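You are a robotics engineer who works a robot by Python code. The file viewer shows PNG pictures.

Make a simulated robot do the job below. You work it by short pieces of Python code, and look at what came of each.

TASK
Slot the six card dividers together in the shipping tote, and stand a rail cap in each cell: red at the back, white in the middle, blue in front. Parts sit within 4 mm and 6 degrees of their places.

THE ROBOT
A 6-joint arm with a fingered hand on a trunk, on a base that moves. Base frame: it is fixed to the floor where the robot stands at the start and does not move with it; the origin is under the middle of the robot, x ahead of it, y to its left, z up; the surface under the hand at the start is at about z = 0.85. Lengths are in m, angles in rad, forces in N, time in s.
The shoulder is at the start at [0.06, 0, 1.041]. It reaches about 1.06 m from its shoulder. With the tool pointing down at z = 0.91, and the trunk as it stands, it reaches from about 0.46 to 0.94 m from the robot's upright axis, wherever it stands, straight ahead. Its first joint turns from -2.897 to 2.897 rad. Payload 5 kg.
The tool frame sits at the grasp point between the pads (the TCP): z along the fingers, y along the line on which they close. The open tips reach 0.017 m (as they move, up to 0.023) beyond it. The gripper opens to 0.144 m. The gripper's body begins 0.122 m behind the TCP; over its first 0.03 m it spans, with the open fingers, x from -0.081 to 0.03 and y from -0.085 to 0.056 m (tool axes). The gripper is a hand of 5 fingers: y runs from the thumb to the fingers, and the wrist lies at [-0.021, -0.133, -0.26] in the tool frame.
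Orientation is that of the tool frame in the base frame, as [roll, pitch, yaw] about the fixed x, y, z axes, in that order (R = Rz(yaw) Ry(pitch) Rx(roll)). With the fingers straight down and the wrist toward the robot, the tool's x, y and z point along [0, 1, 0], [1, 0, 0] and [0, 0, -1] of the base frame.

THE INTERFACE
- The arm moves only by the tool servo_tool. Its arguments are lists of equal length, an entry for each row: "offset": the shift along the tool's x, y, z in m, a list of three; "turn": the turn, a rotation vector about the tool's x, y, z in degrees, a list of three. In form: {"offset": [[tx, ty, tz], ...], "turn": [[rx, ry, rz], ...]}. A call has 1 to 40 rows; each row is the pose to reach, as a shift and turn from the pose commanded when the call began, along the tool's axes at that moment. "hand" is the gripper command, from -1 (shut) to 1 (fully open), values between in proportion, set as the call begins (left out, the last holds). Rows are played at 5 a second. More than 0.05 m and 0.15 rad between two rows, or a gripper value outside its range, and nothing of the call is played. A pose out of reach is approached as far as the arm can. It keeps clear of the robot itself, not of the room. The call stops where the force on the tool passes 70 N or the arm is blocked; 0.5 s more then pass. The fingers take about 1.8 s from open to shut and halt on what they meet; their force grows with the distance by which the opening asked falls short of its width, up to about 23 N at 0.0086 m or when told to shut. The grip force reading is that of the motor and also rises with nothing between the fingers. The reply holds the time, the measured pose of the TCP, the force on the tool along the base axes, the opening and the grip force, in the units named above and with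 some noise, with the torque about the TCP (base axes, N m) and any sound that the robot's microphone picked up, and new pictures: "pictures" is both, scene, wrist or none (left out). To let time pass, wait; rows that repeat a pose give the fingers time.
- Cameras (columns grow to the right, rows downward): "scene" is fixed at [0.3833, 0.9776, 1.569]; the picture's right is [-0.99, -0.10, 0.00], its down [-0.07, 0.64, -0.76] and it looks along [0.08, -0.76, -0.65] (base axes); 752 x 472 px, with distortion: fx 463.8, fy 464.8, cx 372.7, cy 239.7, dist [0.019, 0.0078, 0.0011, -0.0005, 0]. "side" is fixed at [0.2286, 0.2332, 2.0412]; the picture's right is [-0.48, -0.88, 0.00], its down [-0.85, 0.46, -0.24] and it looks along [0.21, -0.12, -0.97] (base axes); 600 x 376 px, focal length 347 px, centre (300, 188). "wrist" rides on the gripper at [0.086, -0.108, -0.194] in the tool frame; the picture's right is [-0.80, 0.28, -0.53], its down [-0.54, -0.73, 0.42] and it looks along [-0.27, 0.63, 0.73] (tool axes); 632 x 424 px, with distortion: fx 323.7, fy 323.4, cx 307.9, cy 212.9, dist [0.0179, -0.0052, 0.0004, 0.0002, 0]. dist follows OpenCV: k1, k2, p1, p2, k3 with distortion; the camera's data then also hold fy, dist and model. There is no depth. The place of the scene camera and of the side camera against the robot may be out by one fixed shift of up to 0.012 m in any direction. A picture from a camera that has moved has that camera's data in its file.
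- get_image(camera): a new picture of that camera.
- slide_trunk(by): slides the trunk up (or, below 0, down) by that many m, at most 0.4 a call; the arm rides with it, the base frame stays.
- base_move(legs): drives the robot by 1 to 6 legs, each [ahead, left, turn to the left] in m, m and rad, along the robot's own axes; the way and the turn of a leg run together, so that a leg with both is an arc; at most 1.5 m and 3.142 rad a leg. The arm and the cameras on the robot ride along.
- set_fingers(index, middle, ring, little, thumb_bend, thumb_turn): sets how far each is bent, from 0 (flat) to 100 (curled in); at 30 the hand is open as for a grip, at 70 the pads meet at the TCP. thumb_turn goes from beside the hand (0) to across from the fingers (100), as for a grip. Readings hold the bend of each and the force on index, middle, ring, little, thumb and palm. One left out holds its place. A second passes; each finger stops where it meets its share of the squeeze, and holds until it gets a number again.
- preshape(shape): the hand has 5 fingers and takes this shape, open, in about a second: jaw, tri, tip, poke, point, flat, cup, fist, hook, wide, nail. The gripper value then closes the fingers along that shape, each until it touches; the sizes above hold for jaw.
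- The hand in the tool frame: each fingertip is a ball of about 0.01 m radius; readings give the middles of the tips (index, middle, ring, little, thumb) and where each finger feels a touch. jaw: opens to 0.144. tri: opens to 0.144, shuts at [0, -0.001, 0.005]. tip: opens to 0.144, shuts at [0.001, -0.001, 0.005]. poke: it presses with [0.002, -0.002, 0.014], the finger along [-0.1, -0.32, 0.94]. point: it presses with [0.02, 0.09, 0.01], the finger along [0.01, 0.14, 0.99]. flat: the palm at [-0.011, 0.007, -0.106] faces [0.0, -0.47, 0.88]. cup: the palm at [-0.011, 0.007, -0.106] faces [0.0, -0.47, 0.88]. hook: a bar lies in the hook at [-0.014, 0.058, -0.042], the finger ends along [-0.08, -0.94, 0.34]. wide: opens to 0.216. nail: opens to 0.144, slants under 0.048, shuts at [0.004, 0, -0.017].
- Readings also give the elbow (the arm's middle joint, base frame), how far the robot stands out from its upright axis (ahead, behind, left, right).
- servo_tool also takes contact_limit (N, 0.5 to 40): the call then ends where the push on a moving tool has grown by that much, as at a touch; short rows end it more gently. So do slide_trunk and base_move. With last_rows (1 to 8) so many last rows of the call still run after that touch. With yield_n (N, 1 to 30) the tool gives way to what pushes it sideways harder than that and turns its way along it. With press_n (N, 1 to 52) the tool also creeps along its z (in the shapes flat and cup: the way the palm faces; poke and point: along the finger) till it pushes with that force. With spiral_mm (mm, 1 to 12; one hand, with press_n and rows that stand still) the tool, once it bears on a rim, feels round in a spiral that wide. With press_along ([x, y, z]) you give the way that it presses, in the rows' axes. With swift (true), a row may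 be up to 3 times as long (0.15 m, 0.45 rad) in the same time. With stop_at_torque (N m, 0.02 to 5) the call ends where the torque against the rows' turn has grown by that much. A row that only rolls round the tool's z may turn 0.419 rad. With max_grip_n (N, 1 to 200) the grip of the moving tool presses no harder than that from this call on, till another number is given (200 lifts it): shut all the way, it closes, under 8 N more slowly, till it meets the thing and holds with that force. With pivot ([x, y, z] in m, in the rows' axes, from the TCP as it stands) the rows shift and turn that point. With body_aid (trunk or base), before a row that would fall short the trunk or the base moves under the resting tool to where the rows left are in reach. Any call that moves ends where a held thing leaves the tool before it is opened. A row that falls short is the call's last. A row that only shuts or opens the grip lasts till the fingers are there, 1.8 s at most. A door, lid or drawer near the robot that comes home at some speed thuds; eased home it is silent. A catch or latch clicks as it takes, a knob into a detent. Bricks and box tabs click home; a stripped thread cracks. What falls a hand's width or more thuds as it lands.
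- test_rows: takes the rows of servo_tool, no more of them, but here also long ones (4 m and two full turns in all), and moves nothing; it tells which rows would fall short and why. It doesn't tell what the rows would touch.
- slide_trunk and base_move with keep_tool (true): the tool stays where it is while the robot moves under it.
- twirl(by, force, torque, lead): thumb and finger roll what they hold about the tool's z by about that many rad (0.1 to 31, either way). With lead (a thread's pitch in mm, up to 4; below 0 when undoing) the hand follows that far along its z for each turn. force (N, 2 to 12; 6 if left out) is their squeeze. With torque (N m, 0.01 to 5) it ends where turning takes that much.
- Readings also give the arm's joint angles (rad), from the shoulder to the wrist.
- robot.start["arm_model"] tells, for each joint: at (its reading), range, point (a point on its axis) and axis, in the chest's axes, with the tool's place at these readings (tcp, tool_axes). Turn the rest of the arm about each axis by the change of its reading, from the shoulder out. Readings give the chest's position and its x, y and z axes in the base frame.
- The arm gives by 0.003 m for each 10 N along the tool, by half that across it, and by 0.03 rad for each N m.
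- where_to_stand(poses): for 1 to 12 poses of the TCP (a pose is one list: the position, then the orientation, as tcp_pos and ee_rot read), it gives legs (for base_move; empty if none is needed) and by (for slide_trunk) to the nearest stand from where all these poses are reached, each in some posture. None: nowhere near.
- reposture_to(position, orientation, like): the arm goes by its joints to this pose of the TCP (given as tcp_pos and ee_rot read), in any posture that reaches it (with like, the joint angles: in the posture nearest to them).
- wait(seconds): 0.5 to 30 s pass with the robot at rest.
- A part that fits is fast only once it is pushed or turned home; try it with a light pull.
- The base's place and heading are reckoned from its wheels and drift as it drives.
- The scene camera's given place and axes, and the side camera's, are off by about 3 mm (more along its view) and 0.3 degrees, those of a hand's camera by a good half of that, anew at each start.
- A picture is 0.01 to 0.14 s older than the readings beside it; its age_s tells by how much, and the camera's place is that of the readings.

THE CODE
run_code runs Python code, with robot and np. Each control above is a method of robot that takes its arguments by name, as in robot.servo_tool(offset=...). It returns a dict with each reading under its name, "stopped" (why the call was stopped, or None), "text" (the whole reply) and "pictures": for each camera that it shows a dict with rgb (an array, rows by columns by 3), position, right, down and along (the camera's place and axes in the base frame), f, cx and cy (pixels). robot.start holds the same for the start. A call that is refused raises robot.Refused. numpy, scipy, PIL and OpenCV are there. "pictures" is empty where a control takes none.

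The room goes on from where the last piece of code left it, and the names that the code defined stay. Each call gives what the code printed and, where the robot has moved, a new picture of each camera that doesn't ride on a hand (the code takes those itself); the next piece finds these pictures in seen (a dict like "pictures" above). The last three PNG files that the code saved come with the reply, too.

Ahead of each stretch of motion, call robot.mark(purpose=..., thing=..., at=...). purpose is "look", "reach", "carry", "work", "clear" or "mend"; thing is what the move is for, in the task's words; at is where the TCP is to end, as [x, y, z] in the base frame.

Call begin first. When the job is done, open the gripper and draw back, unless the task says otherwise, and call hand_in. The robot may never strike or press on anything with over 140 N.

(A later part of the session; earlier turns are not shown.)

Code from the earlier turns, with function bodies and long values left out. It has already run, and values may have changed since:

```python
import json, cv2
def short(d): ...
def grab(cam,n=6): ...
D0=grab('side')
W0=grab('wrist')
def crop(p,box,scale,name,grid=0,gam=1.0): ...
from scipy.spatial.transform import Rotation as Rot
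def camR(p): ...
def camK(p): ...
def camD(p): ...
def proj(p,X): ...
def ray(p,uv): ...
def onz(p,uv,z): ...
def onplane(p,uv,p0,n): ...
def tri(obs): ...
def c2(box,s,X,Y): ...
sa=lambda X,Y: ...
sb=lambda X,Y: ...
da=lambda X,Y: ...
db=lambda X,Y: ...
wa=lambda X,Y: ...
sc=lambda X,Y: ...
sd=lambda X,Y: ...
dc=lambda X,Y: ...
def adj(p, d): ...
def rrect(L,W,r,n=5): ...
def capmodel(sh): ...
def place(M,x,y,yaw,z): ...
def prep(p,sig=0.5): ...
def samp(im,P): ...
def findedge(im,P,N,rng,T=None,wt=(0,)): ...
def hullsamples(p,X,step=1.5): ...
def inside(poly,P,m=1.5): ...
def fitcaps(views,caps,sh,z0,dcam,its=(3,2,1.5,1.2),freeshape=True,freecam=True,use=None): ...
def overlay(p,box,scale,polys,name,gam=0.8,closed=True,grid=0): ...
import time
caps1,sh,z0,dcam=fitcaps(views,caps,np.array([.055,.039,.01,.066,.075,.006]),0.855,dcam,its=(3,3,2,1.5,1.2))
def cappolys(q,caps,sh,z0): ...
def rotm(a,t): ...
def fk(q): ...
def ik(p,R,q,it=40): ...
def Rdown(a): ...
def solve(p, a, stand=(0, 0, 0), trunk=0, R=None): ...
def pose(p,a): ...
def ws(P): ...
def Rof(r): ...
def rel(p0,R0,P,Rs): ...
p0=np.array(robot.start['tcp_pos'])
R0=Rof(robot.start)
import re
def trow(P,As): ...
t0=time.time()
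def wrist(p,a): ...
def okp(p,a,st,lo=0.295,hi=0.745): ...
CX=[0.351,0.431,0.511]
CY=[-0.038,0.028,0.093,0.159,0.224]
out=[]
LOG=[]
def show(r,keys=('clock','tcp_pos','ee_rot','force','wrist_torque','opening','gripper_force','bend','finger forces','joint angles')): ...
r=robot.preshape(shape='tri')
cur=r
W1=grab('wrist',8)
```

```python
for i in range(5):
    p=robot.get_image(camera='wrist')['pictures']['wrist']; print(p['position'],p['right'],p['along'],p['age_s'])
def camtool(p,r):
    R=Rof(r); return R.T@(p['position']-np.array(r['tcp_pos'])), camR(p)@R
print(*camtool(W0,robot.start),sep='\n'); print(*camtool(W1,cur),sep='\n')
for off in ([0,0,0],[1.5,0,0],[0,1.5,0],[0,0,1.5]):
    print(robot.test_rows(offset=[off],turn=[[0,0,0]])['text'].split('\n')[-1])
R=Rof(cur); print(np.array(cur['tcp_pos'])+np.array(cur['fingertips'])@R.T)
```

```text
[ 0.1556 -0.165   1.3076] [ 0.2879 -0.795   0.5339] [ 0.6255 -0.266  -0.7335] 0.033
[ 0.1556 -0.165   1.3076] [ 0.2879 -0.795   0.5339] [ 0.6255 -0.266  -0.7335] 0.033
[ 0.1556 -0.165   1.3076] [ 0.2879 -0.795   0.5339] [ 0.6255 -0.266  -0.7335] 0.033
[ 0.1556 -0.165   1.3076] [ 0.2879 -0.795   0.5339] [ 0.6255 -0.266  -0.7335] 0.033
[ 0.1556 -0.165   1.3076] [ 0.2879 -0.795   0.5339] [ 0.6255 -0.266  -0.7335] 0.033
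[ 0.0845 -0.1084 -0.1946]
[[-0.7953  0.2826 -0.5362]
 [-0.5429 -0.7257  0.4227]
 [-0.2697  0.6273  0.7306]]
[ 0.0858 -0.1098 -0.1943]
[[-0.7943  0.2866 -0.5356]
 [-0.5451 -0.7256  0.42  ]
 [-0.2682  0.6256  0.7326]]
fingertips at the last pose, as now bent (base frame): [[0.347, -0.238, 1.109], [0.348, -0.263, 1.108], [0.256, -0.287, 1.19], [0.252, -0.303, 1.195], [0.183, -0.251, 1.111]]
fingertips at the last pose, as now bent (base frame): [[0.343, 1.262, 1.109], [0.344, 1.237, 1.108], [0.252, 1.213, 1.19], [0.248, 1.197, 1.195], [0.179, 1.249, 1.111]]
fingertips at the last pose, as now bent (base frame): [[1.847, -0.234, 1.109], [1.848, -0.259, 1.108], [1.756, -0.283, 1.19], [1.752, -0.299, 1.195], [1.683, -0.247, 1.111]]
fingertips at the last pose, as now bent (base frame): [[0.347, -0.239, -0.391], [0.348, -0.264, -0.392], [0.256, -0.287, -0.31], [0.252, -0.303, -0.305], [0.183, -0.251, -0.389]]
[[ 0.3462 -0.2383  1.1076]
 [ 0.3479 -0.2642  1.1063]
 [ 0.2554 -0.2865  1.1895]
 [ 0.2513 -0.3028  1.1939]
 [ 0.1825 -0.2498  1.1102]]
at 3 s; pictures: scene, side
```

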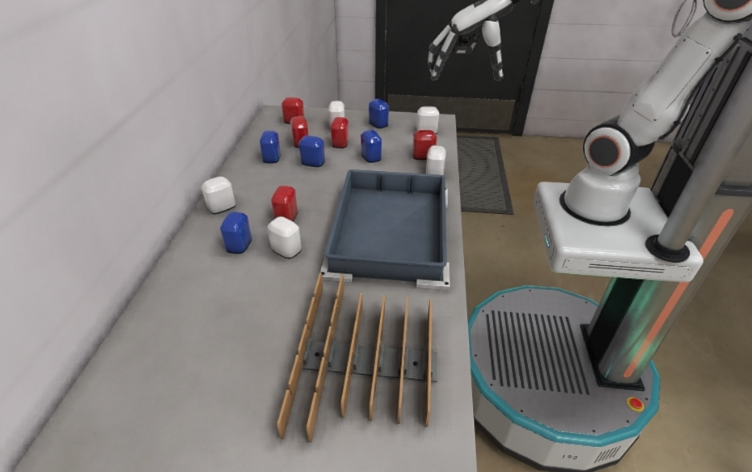

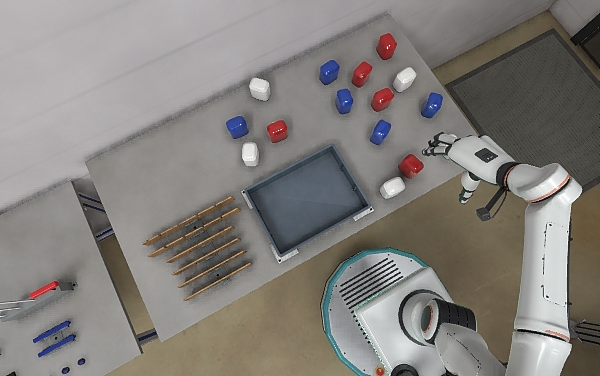

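```python
from scipy.spatial.transform import Slerp
CT=np.array([0.0853,-0.1087,-0.1943]); CR=camR({'right':[-0.7948,0.2846,-0.5359],'down':[-0.544,-0.7257,0.4213],'along':[-0.269,0.6265,0.7316]})
def wcam(p,R,base=None):
    q=dict(base or W1); q['position']=np.array(p)+R@CT; q['right'],q['down'],q['along']=CR@R.T; return q
def tipsat(off):
    s=robot.test_rows(offset=[off],turn=[[0,0,0]])['text'].split('\n')[-1]; return np.array(json.loads(s[s.index('[['):]))
def sync():
    global cp,cR
    rs=np.random.RandomState(1); offs=[np.array(o,float)+rs.uniform(-.01,.01,3) for o in ([1.5,0,0],[-1.5,0,0],[0,1.5,0],[0,-1.5,0],[0,0,-1.5])]
    A=[];B=[]
    for o in offs: A.append(np.array(cur['fingertips'])+o); B.append(tipsat(list(map(float,o))))
    A=np.vstack(A);B=np.vstack(B); U,_,Vt=np.linalg.svd((B-B.mean(0)).T@(A-A.mean(0))); R=U@np.diag([1,1,np.linalg.det(U@Vt)])@Vt
    cR=R; cp=B.mean(0)-R@A.mean(0); return cp,Rot.from_matrix(cR).as_euler('xyz')
def mkpath(way,v=0.2,w=0.62,blend=0.03,acc=0.4,vend=None):
    # way: list of (position, rotation); smooth path from the commanded pose, rows at 5 a second
    P=[cp]+[np.array(a,float) for a,b in way]; Rs=[cR]+[b for a,b in way]
    T=[0]
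    for i in range(len(way)):
        T.append(T[-1]+max(np.linalg.norm(P[i+1]-P[i])/v,Rot.from_matrix(Rs[i].T@Rs[i+1]).magnitude()/w,1e-4))
    T=np.array(T); P=np.array(P); sl=Slerp(T,Rot.from_matrix(np.array(Rs)))
    def at(t):
        p=np.array([np.interp(t,T,P[:,k]) for k in range(3)])
        for i in range(1,len(T)-1):
            b=min(blend/v,(T[i]-T[i-1])/2,(T[i+1]-T[i])/2)
            if abs(t-T[i])<b:
                u=(t-T[i]+b)/(2*b); a=P[i]+(P[i-1]-P[i])*b/(T[i]-T[i-1]); c=P[i]+(P[i+1]-P[i])*b/(T[i+1]-T[i])
                p=(1-u)**2*a+2*u*(1-u)*P[i]+u*u*c
        return p,sl(min(max(t,0),T[-1])).as_matrix()
    ta=min(acc,np.sqrt(T[-1]*acc)); n=max(1,int(np.ceil((T[-1]+ta)/0.2-1e-6))); tt=np.linspace(0,n*0.2,200*n+1)
    sp=np.minimum(1,np.minimum(tt,n*0.2-tt)/ta); s=np.r_[0,np.cumsum((sp[1:]+sp[:-1])/2)]; s=s/s[-1]*T[-1]
    return [at(s[200*(i+1)]) for i in range(n)]
def play(rows,quiet=False,**kw):
    global cp,cR,cur
    for i in range(0,len(rows),40):
        ch=rows[i:i+40]; o,t=rel(cp,cR,[a for a,b in ch],[b for a,b in ch])
        r=robot.servo_tool(offset=o,turn=t,**kw); cur=r; LOG.append(r)
        if r['stopped']: sync(); break
        cp,cR=ch[-1]
    if not quiet or r['stopped']: show(r); print('   cmd',cp,'meas-cmd mm',((np.array(r['tcp_pos'])-cp)*1000).round(1),'rot',Rot.from_matrix(Rof(r)@cR.T).as_rotvec().round(4))
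    return r
def check(way):
    rows=mkpath(way)[1::2][-40:]; o,t=rel(cp,cR,[a for a,b in rows]+[way[-1][0]],[b for a,b in rows]+[way[-1][1]])
    return robot.test_rows(offset=o[-40:],turn=t[-40:])['text'].split('\n')[0]
def go(way,v=0.2,w=0.62,blend=0.03,hold=0,**kw):
    rows=mkpath(way,v,w,blend); return play(rows+[rows[-1]]*hold,**kw)
def hv(op): return float(np.clip(op/0.072-1,-1,1))
VIEWS={}
def shot(name,cams=('wrist',),n=8):
    out=[]
    for c in cams:
        p=grab(c,n if c=='wrist' else 3); p['cp']=cp.copy(); p['cR']=cR.copy(); p['read']={k:v for k,v in cur.items() if k not in('pictures','text')}
        VIEWS[name+'_'+c]=p; out.append(p)
    return out[0] if len(out)==1 else out
print(sync())
W1['cp']=cp.copy(); W1['cR']=cR.copy(); VIEWS['v1_wrist']=W1
G=np.array([(x,y,z) for y in (-0.068,0.256) for x in (0.391,0.471) for z in (0.9,0.857)])
for p in [(0.37,-0.09,1.06),(0.38,-0.04,1.05),(0.40,0.0,1.04),(0.40,0.05,1.04),(0.42,0.1,1.02),(0.45,0.15,1.0),(0.48,0.2,1.0)]:
    print(p,proj(wcam(p,Rdown(0)),G).round().astype(int).tolist())
print(check([((0.38,-0.04,1.05),Rdown(0)),((0.45,0.15,1.0),Rdown(0)),((0.56,0.475,0.95),Rdown(0)),((0.56,0.475,0.89),Rdown(0))]))
```

```text
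Traceback (most recent call last):
  File "code14", line 55, in <module>
    print(sync())
          ~~~~^^
  File "code14", line 12, in sync
    for o in offs: A.append(np.array(cur['fingertips'])+o); B.append(tipsat(list(map(float,o))))
                                                                     ~~~~~~^^^^^^^^^^^^^^^^^^^^
  File "code14", line 7, in tipsat
    s=robot.test_rows(offset=[off],turn=[[0,0,0]])['text'].split('\n')[-1]; return np.array(json.loads(s[s.index('[['):]))
      ~~~~~~~~~~~~~~~^^^^^^^^^^^^^^^^^^^^^^^^^^^^^
Refused: -1.5039533485473633 is not a number from -1.5 to 1.5
at 3 s; pictures: scene, side
```

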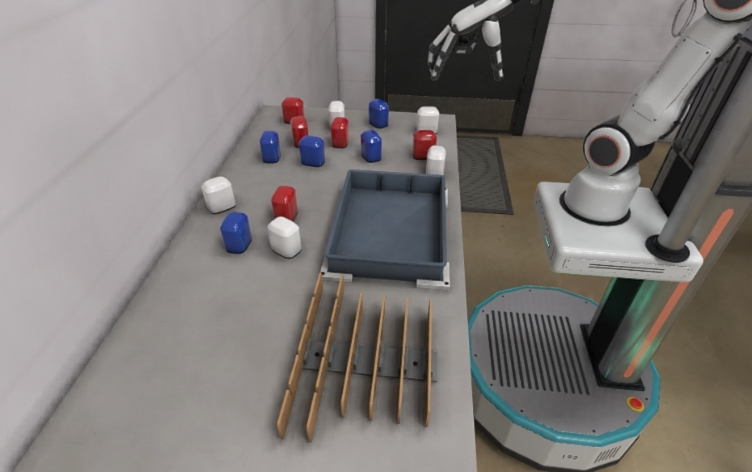

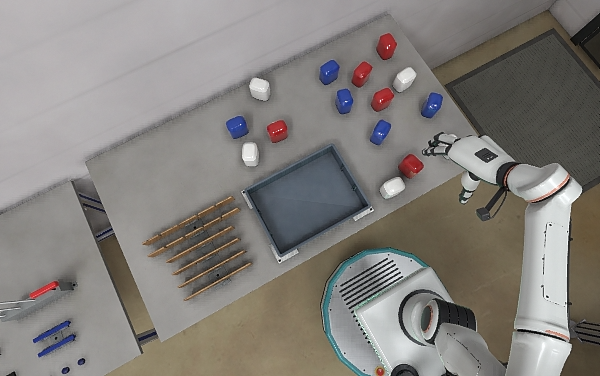

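```python
def sync():
    global cp,cR
    rs=np.random.RandomState(1); offs=[np.array(o,float)+rs.uniform(-.01,.01,3) for o in ([1.4,0,0],[-1.4,0,0],[0,1.4,0],[0,-1.4,0],[0,0,-1.4])]
    A=[];B=[]
    for o in offs: A.append(np.array(cur['fingertips'])+o); B.append(tipsat(list(map(float,o))))
    A=np.vstack(A);B=np.vstack(B); U,_,Vt=np.linalg.svd((B-B.mean(0)).T@(A-A.mean(0))); R=U@np.diag([1,1,np.linalg.det(U@Vt)])@Vt
    cR=R; cp=B.mean(0)-R@A.mean(0); return cp,Rot.from_matrix(cR).as_euler('xyz')
print(sync())
W1['cp']=cp.copy(); W1['cR']=cR.copy(); VIEWS['v1_wrist']=W1
G=np.array([(x,y,z) for y in (-0.068,0.256) for x in (0.391,0.471) for z in (0.9,0.857)])
for p in [(0.37,-0.09,1.06),(0.38,-0.04,1.05),(0.40,0.0,1.04),(0.40,0.05,1.04),(0.42,0.1,1.02),(0.45,0.15,1.0),(0.48,0.2,1.0)]:
    print(p,proj(wcam(p,Rdown(0)),G).round().astype(int).tolist())
print(check([((0.38,-0.04,1.05),Rdown(0)),((0.45,0.15,1.0),Rdown(0)),((0.56,0.475,0.95),Rdown(0)),((0.56,0.475,0.89),Rdown(0))]))
```

```text
(array([ 0.2659, -0.2503,  1.1142]), array([ 3.1414, -0.    ,  1.5734]))
(0.37, -0.09, 1.06) [[215, 294], [203, 303], [244, 238], [232, 250], [-130, 108], [-109, 139], [-38, 65], [-28, 95]]
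(0.38, -0.04, 1.05) [[253, 322], [238, 328], [278, 262], [263, 272], [-78, 145], [-63, 171], [6, 96], [12, 123]]
(0.4, 0.0, 1.04) [[281, 354], [263, 358], [303, 289], [286, 297], [-52, 182], [-39, 206], [31, 126], [34, 152]]
(0.4, 0.05, 1.04) [[318, 374], [298, 376], [334, 308], [316, 315], [14, 216], [20, 235], [83, 158], [82, 179]]
(0.42, 0.1, 1.02) [[360, 412], [336, 411], [372, 339], [350, 343], [55, 258], [57, 274], [120, 190], [116, 209]]
(0.45, 0.15, 1.0) [[405, 465], [376, 459], [412, 381], [385, 382], [91, 317], [88, 327], [155, 234], [146, 250]]
(0.48, 0.2, 1.0) [[439, 520], [406, 509], [441, 427], [412, 424], [129, 387], [122, 389], [187, 290], [176, 301]]
would fall short: row 1, 2, 3, 4, 5, 6, 7, 8, 9, 10, 11, 12, 13 (row 1: the arm would meet the robot's body; short by 0.009 m and 0.0 rad; another posture of the arm reaches the last pose; with body_aid the robot looks for a place from which the rows are in reach)
at 3 s; pictures: scene, side
```

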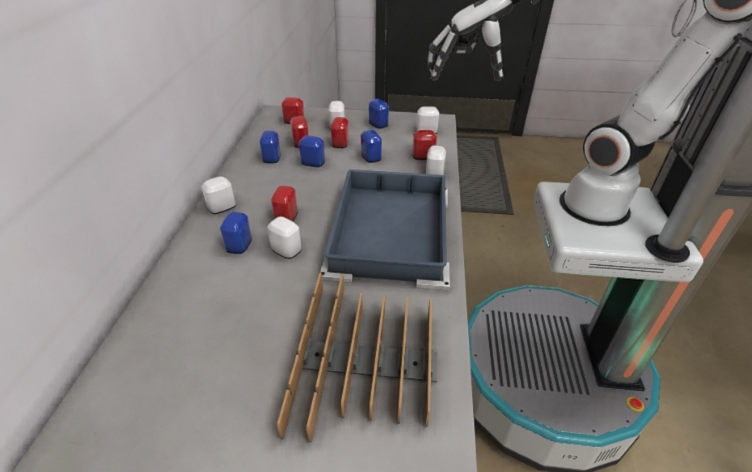

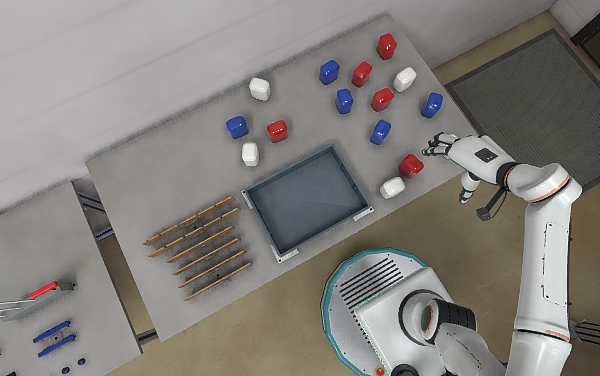

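```python
R0_=Rdown(0)
way=[((0.335,-0.21,1.08),R0_),((0.385,-0.06,1.03),R0_)]
s=check(way+[((0.45,0.15,1.0),R0_),((0.56,0.475,0.95),R0_),((0.56,0.475,0.89),R0_)]); print(s)
if s.startswith('every'):
    go(way,blend=0.06,hand=hv(0.018)); print(cur['fingertips'])
    W2,S2,D2=shot('v2',('wrist','scene','side'))
    crop(W2,(0,0,632,424),2,'w.png',50)
    crop(W2,(190,200,340,360),7,'a.png',10,0.7)
    crop(S2,(330,20,500,160),7,'b.png',10)
```

```text
every row is in reach
stopped: None | clock=5.0 tcp_pos=[0.3843, -0.0558, 1.0286] ee_rot=[3.141, -0.001, 1.573] force=[0.8, 0.5, -0.3] wrist_torque=[0.01, -0.01, -0.03] opening=0.0195 gripper_force=0.1 bend=[66.0, 66.0, 95.0, 96.0, 64.0, 100.0] finger forces=[0.0, 0.0, 0.1, 0.0, 0.1, 0.0] joint angles=[0.086, -0.29, 0.0, 2.206, -0.082, 0.677, -0.319]
    {"joints allow a turn about the tool's z of": [0.0, 0.0]}
   cmd [ 0.385 -0.06   1.03 ] meas-cmd mm [-0.7  4.2 -1.4] rot [ 0.001  -0.0006  0.0022]
[[0.0124, 0.0163, 0.0053], [-0.0121, 0.0179, 0.0051], [-0.0363, -0.01, -0.0792], [-0.051, -0.0114, -0.0874], [0.0001, -0.021, 0.0044]]
at 5 s; pictures: scene, side, w.png, a.png, b.png
```

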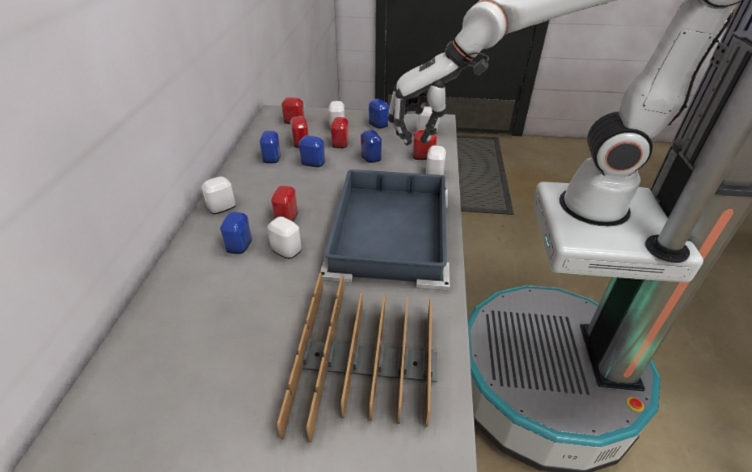

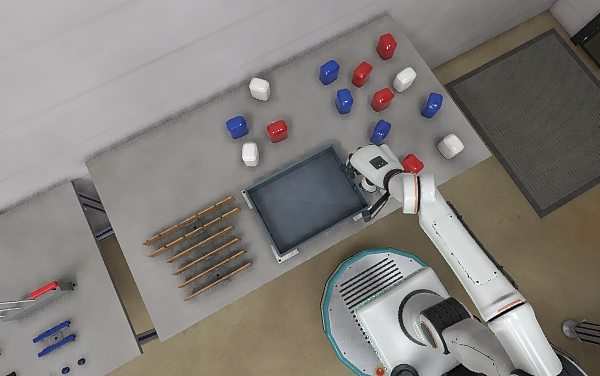

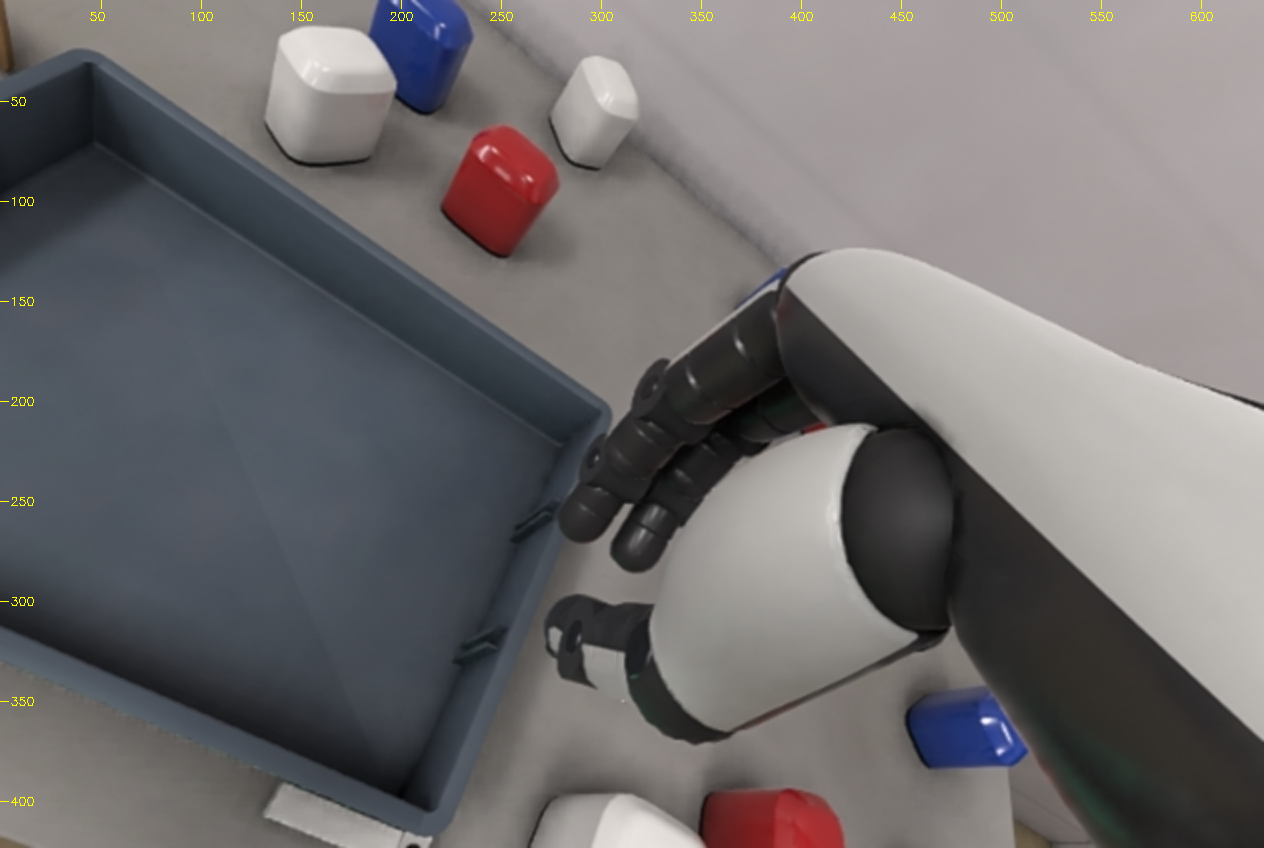

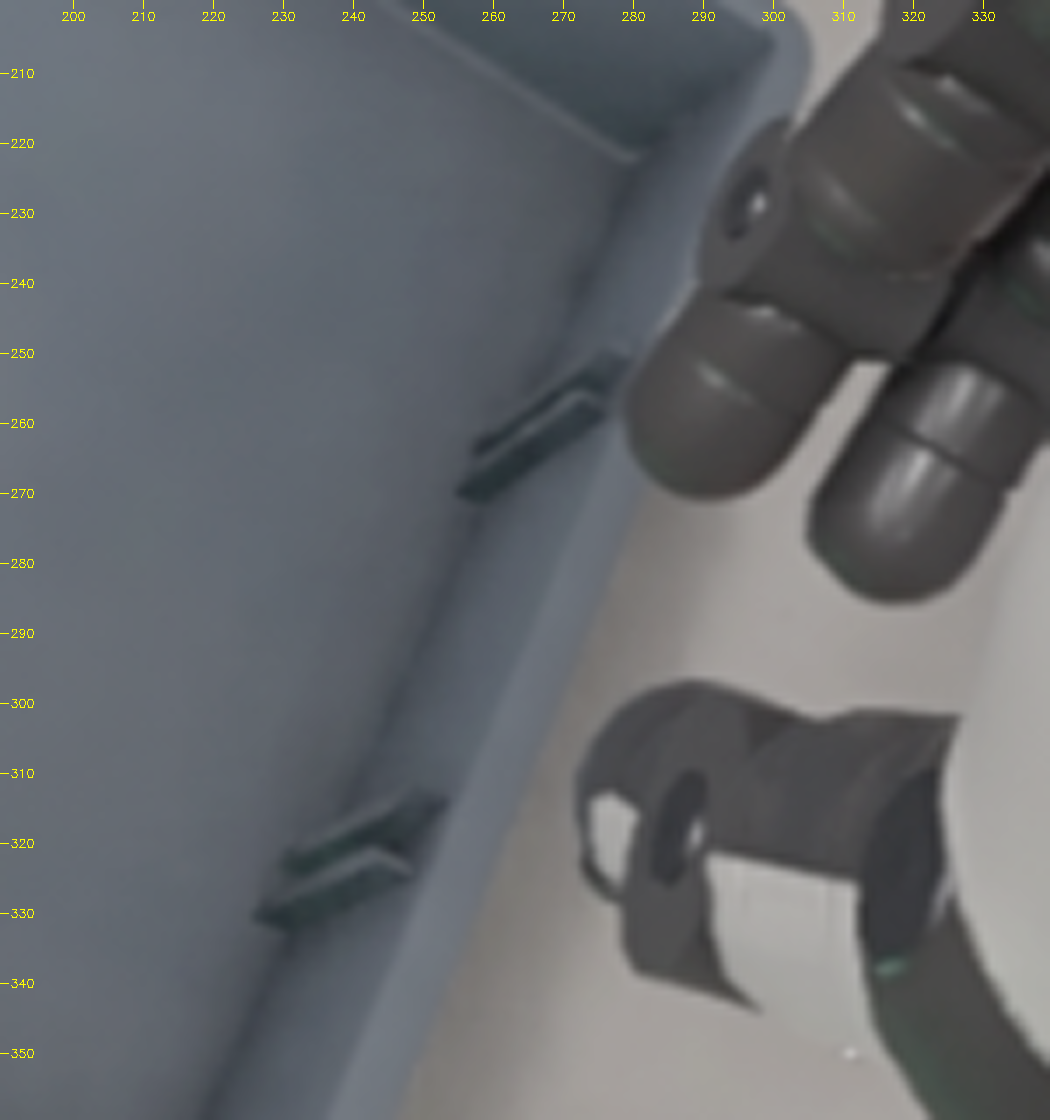

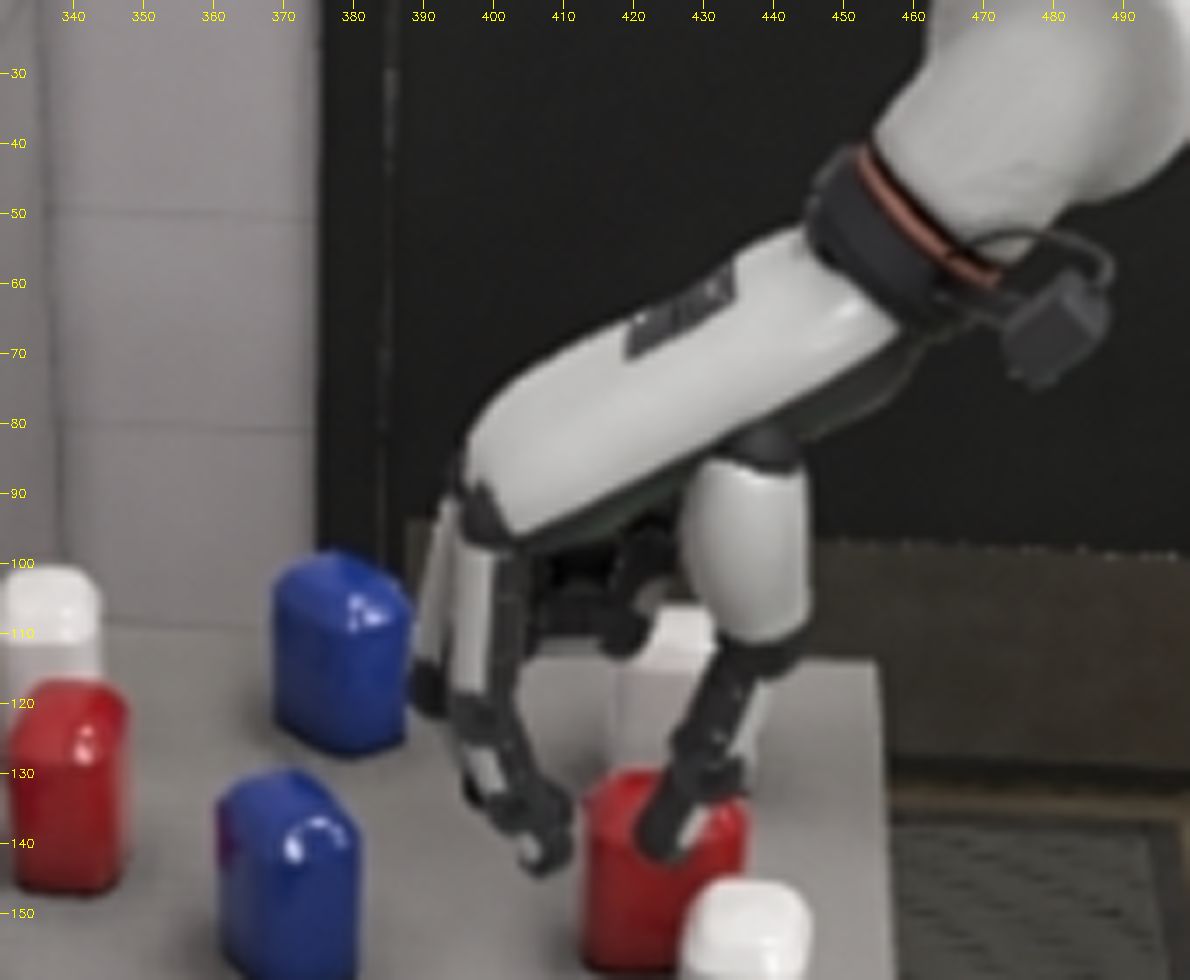

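```python
print(cur['text'])
q=wcam(cp,cR); print(W2['position']-q['position'],Rot.from_matrix(camR(W2).T@camR(q)).as_rotvec(),W2['age_s'])
print(camtool(W2,cur))
c0=(cp.copy(),cR.copy()); print(sync(),c0[0]); cp,cR=c0
def fkb(r):
    p,R,_,_=fk(np.array(r['joint angles'])); B=np.array(r['chest axes']).T
    return np.array(r['chest position'])+B@p, B@R
for r in [robot.start]+LOG: print(fkb(r)[0],r['tcp_pos'])
```

```text
clock: 5.0
tcp_pos: [0.3843, -0.0558, 1.0286]
ee_rot: [3.141, -0.001, 1.573]
force: [0.8, 0.5, -0.3]
wrist_torque: [0.01, -0.01, -0.03]
opening: 0.0195
gripper_force: 0.1
shape: tri
bend: [66.0, 66.0, 95.0, 96.0, 64.0, 100.0]
finger forces: [0.0, 0.0, 0.1, 0.0, 0.1, 0.0]
fingertips: [[0.0124, 0.0163, 0.0053], [-0.0121, 0.0179, 0.0051], [-0.0363, -0.01, -0.0792], [-0.051, -0.0114, -0.0874], [0.0001, -0.021, 0.0044]]
joint angles: [0.086, -0.29, 0.0, 2.206, -0.082, 0.677, -0.319]
elbow: [-0.1482, -0.0484, 1.3901]
joints allow a turn about the tool's z of: [0.0, 0.0]
trunk travel left (down, up): [-0.45, 0.14]
robot x, y, heading: [-0.1453, -0.0549, 0.002]
stands out: [0.603, 0.319, 0.319, 0.319]
chest position: [-0.1443, -0.0506, 1.042]
chest axes: [[1.0, 0.0027, -0.0003], [-0.0027, 1.0, -0.0004], [0.0003, 0.0004, 1.0]]
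[-0.0008  0.0033 -0.0011] [0.0018 0.0015 0.0016] 0.043
(array([ 0.0848, -0.1085, -0.1946]), array([[-0.7954,  0.2852, -0.5347],
       [-0.5432, -0.7269,  0.4203],
       [-0.2688,  0.6247,  0.7331]]))
(array([ 0.385 , -0.0606,  1.03  ]), array([-3.1415,  0.0001,  1.5709])) [ 0.385 -0.06   1.03 ]
[ 0.4091 -0.2011  1.1143] [0.4088, -0.1998, 1.1133]
[ 0.2645 -0.2507  1.1155] [0.2655, -0.2502, 1.113]
[ 0.2645 -0.2506  1.1155] [0.2654, -0.2503, 1.1131]
[ 0.3834 -0.057   1.0302] [0.3843, -0.0558, 1.0286]
at 5 s; pictures: scene, side
```

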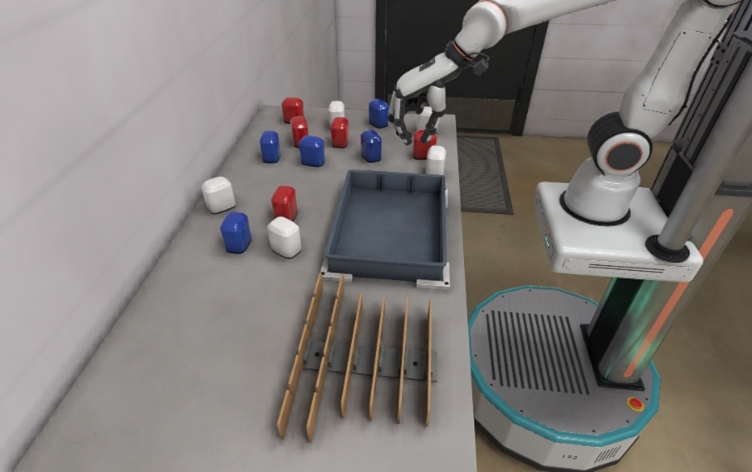

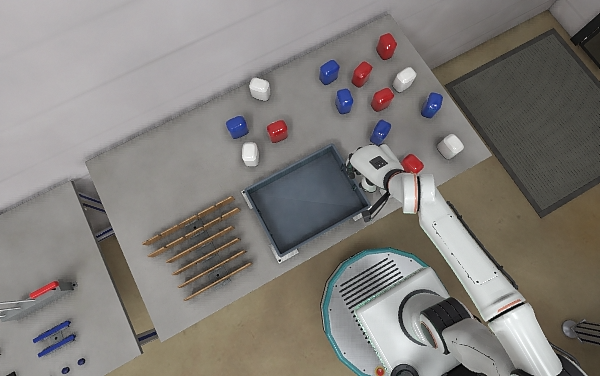

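```python
def go(way,v=0.2,w=0.62,blend=0.03,hold=0,acc=0.6,**kw):
    rows=mkpath(way,v,w,blend,acc); return play(rows+[rows[-1]]*hold,**kw)
go([((0.435,0.115,1.0),R0_)],hold=1)
print(fkb(cur)[0])
W3,S3,D3=shot('v3',('wrist','scene','side'))
crop(W3,(0,0,632,424),2,'w.png',50)
crop(W3,(50,160,190,320),7,'a.png',10,0.7)
```

```text
stopped: None | clock=7.8 tcp_pos=[0.4342, 0.1147, 1.001] ee_rot=[3.141, 0.001, 1.573] force=[0.6, -0.1, 0.4] wrist_torque=[0.05, 0.01, 0.02] opening=0.0172 gripper_force=0.2 bend=[65.0, 65.0, 95.0, 96.0, 65.0, 100.0] finger forces=[0.0, 0.0, 0.0, 0.1, 0.0, 0.0] joint angles=[-0.354, -0.052, 0.0, 2.051, -0.571, 0.654, 0.463]
    {"joints allow a turn about the tool's z of": [2.618, -0.175]}
   cmd [0.435 0.115 1.   ] meas-cmd mm [-0.8 -0.3  1. ] rot [-0.001  -0.0006  0.0022]
[0.4353 0.114  1.0014]
at 8 s; pictures: scene, side, w.png, a.png
```

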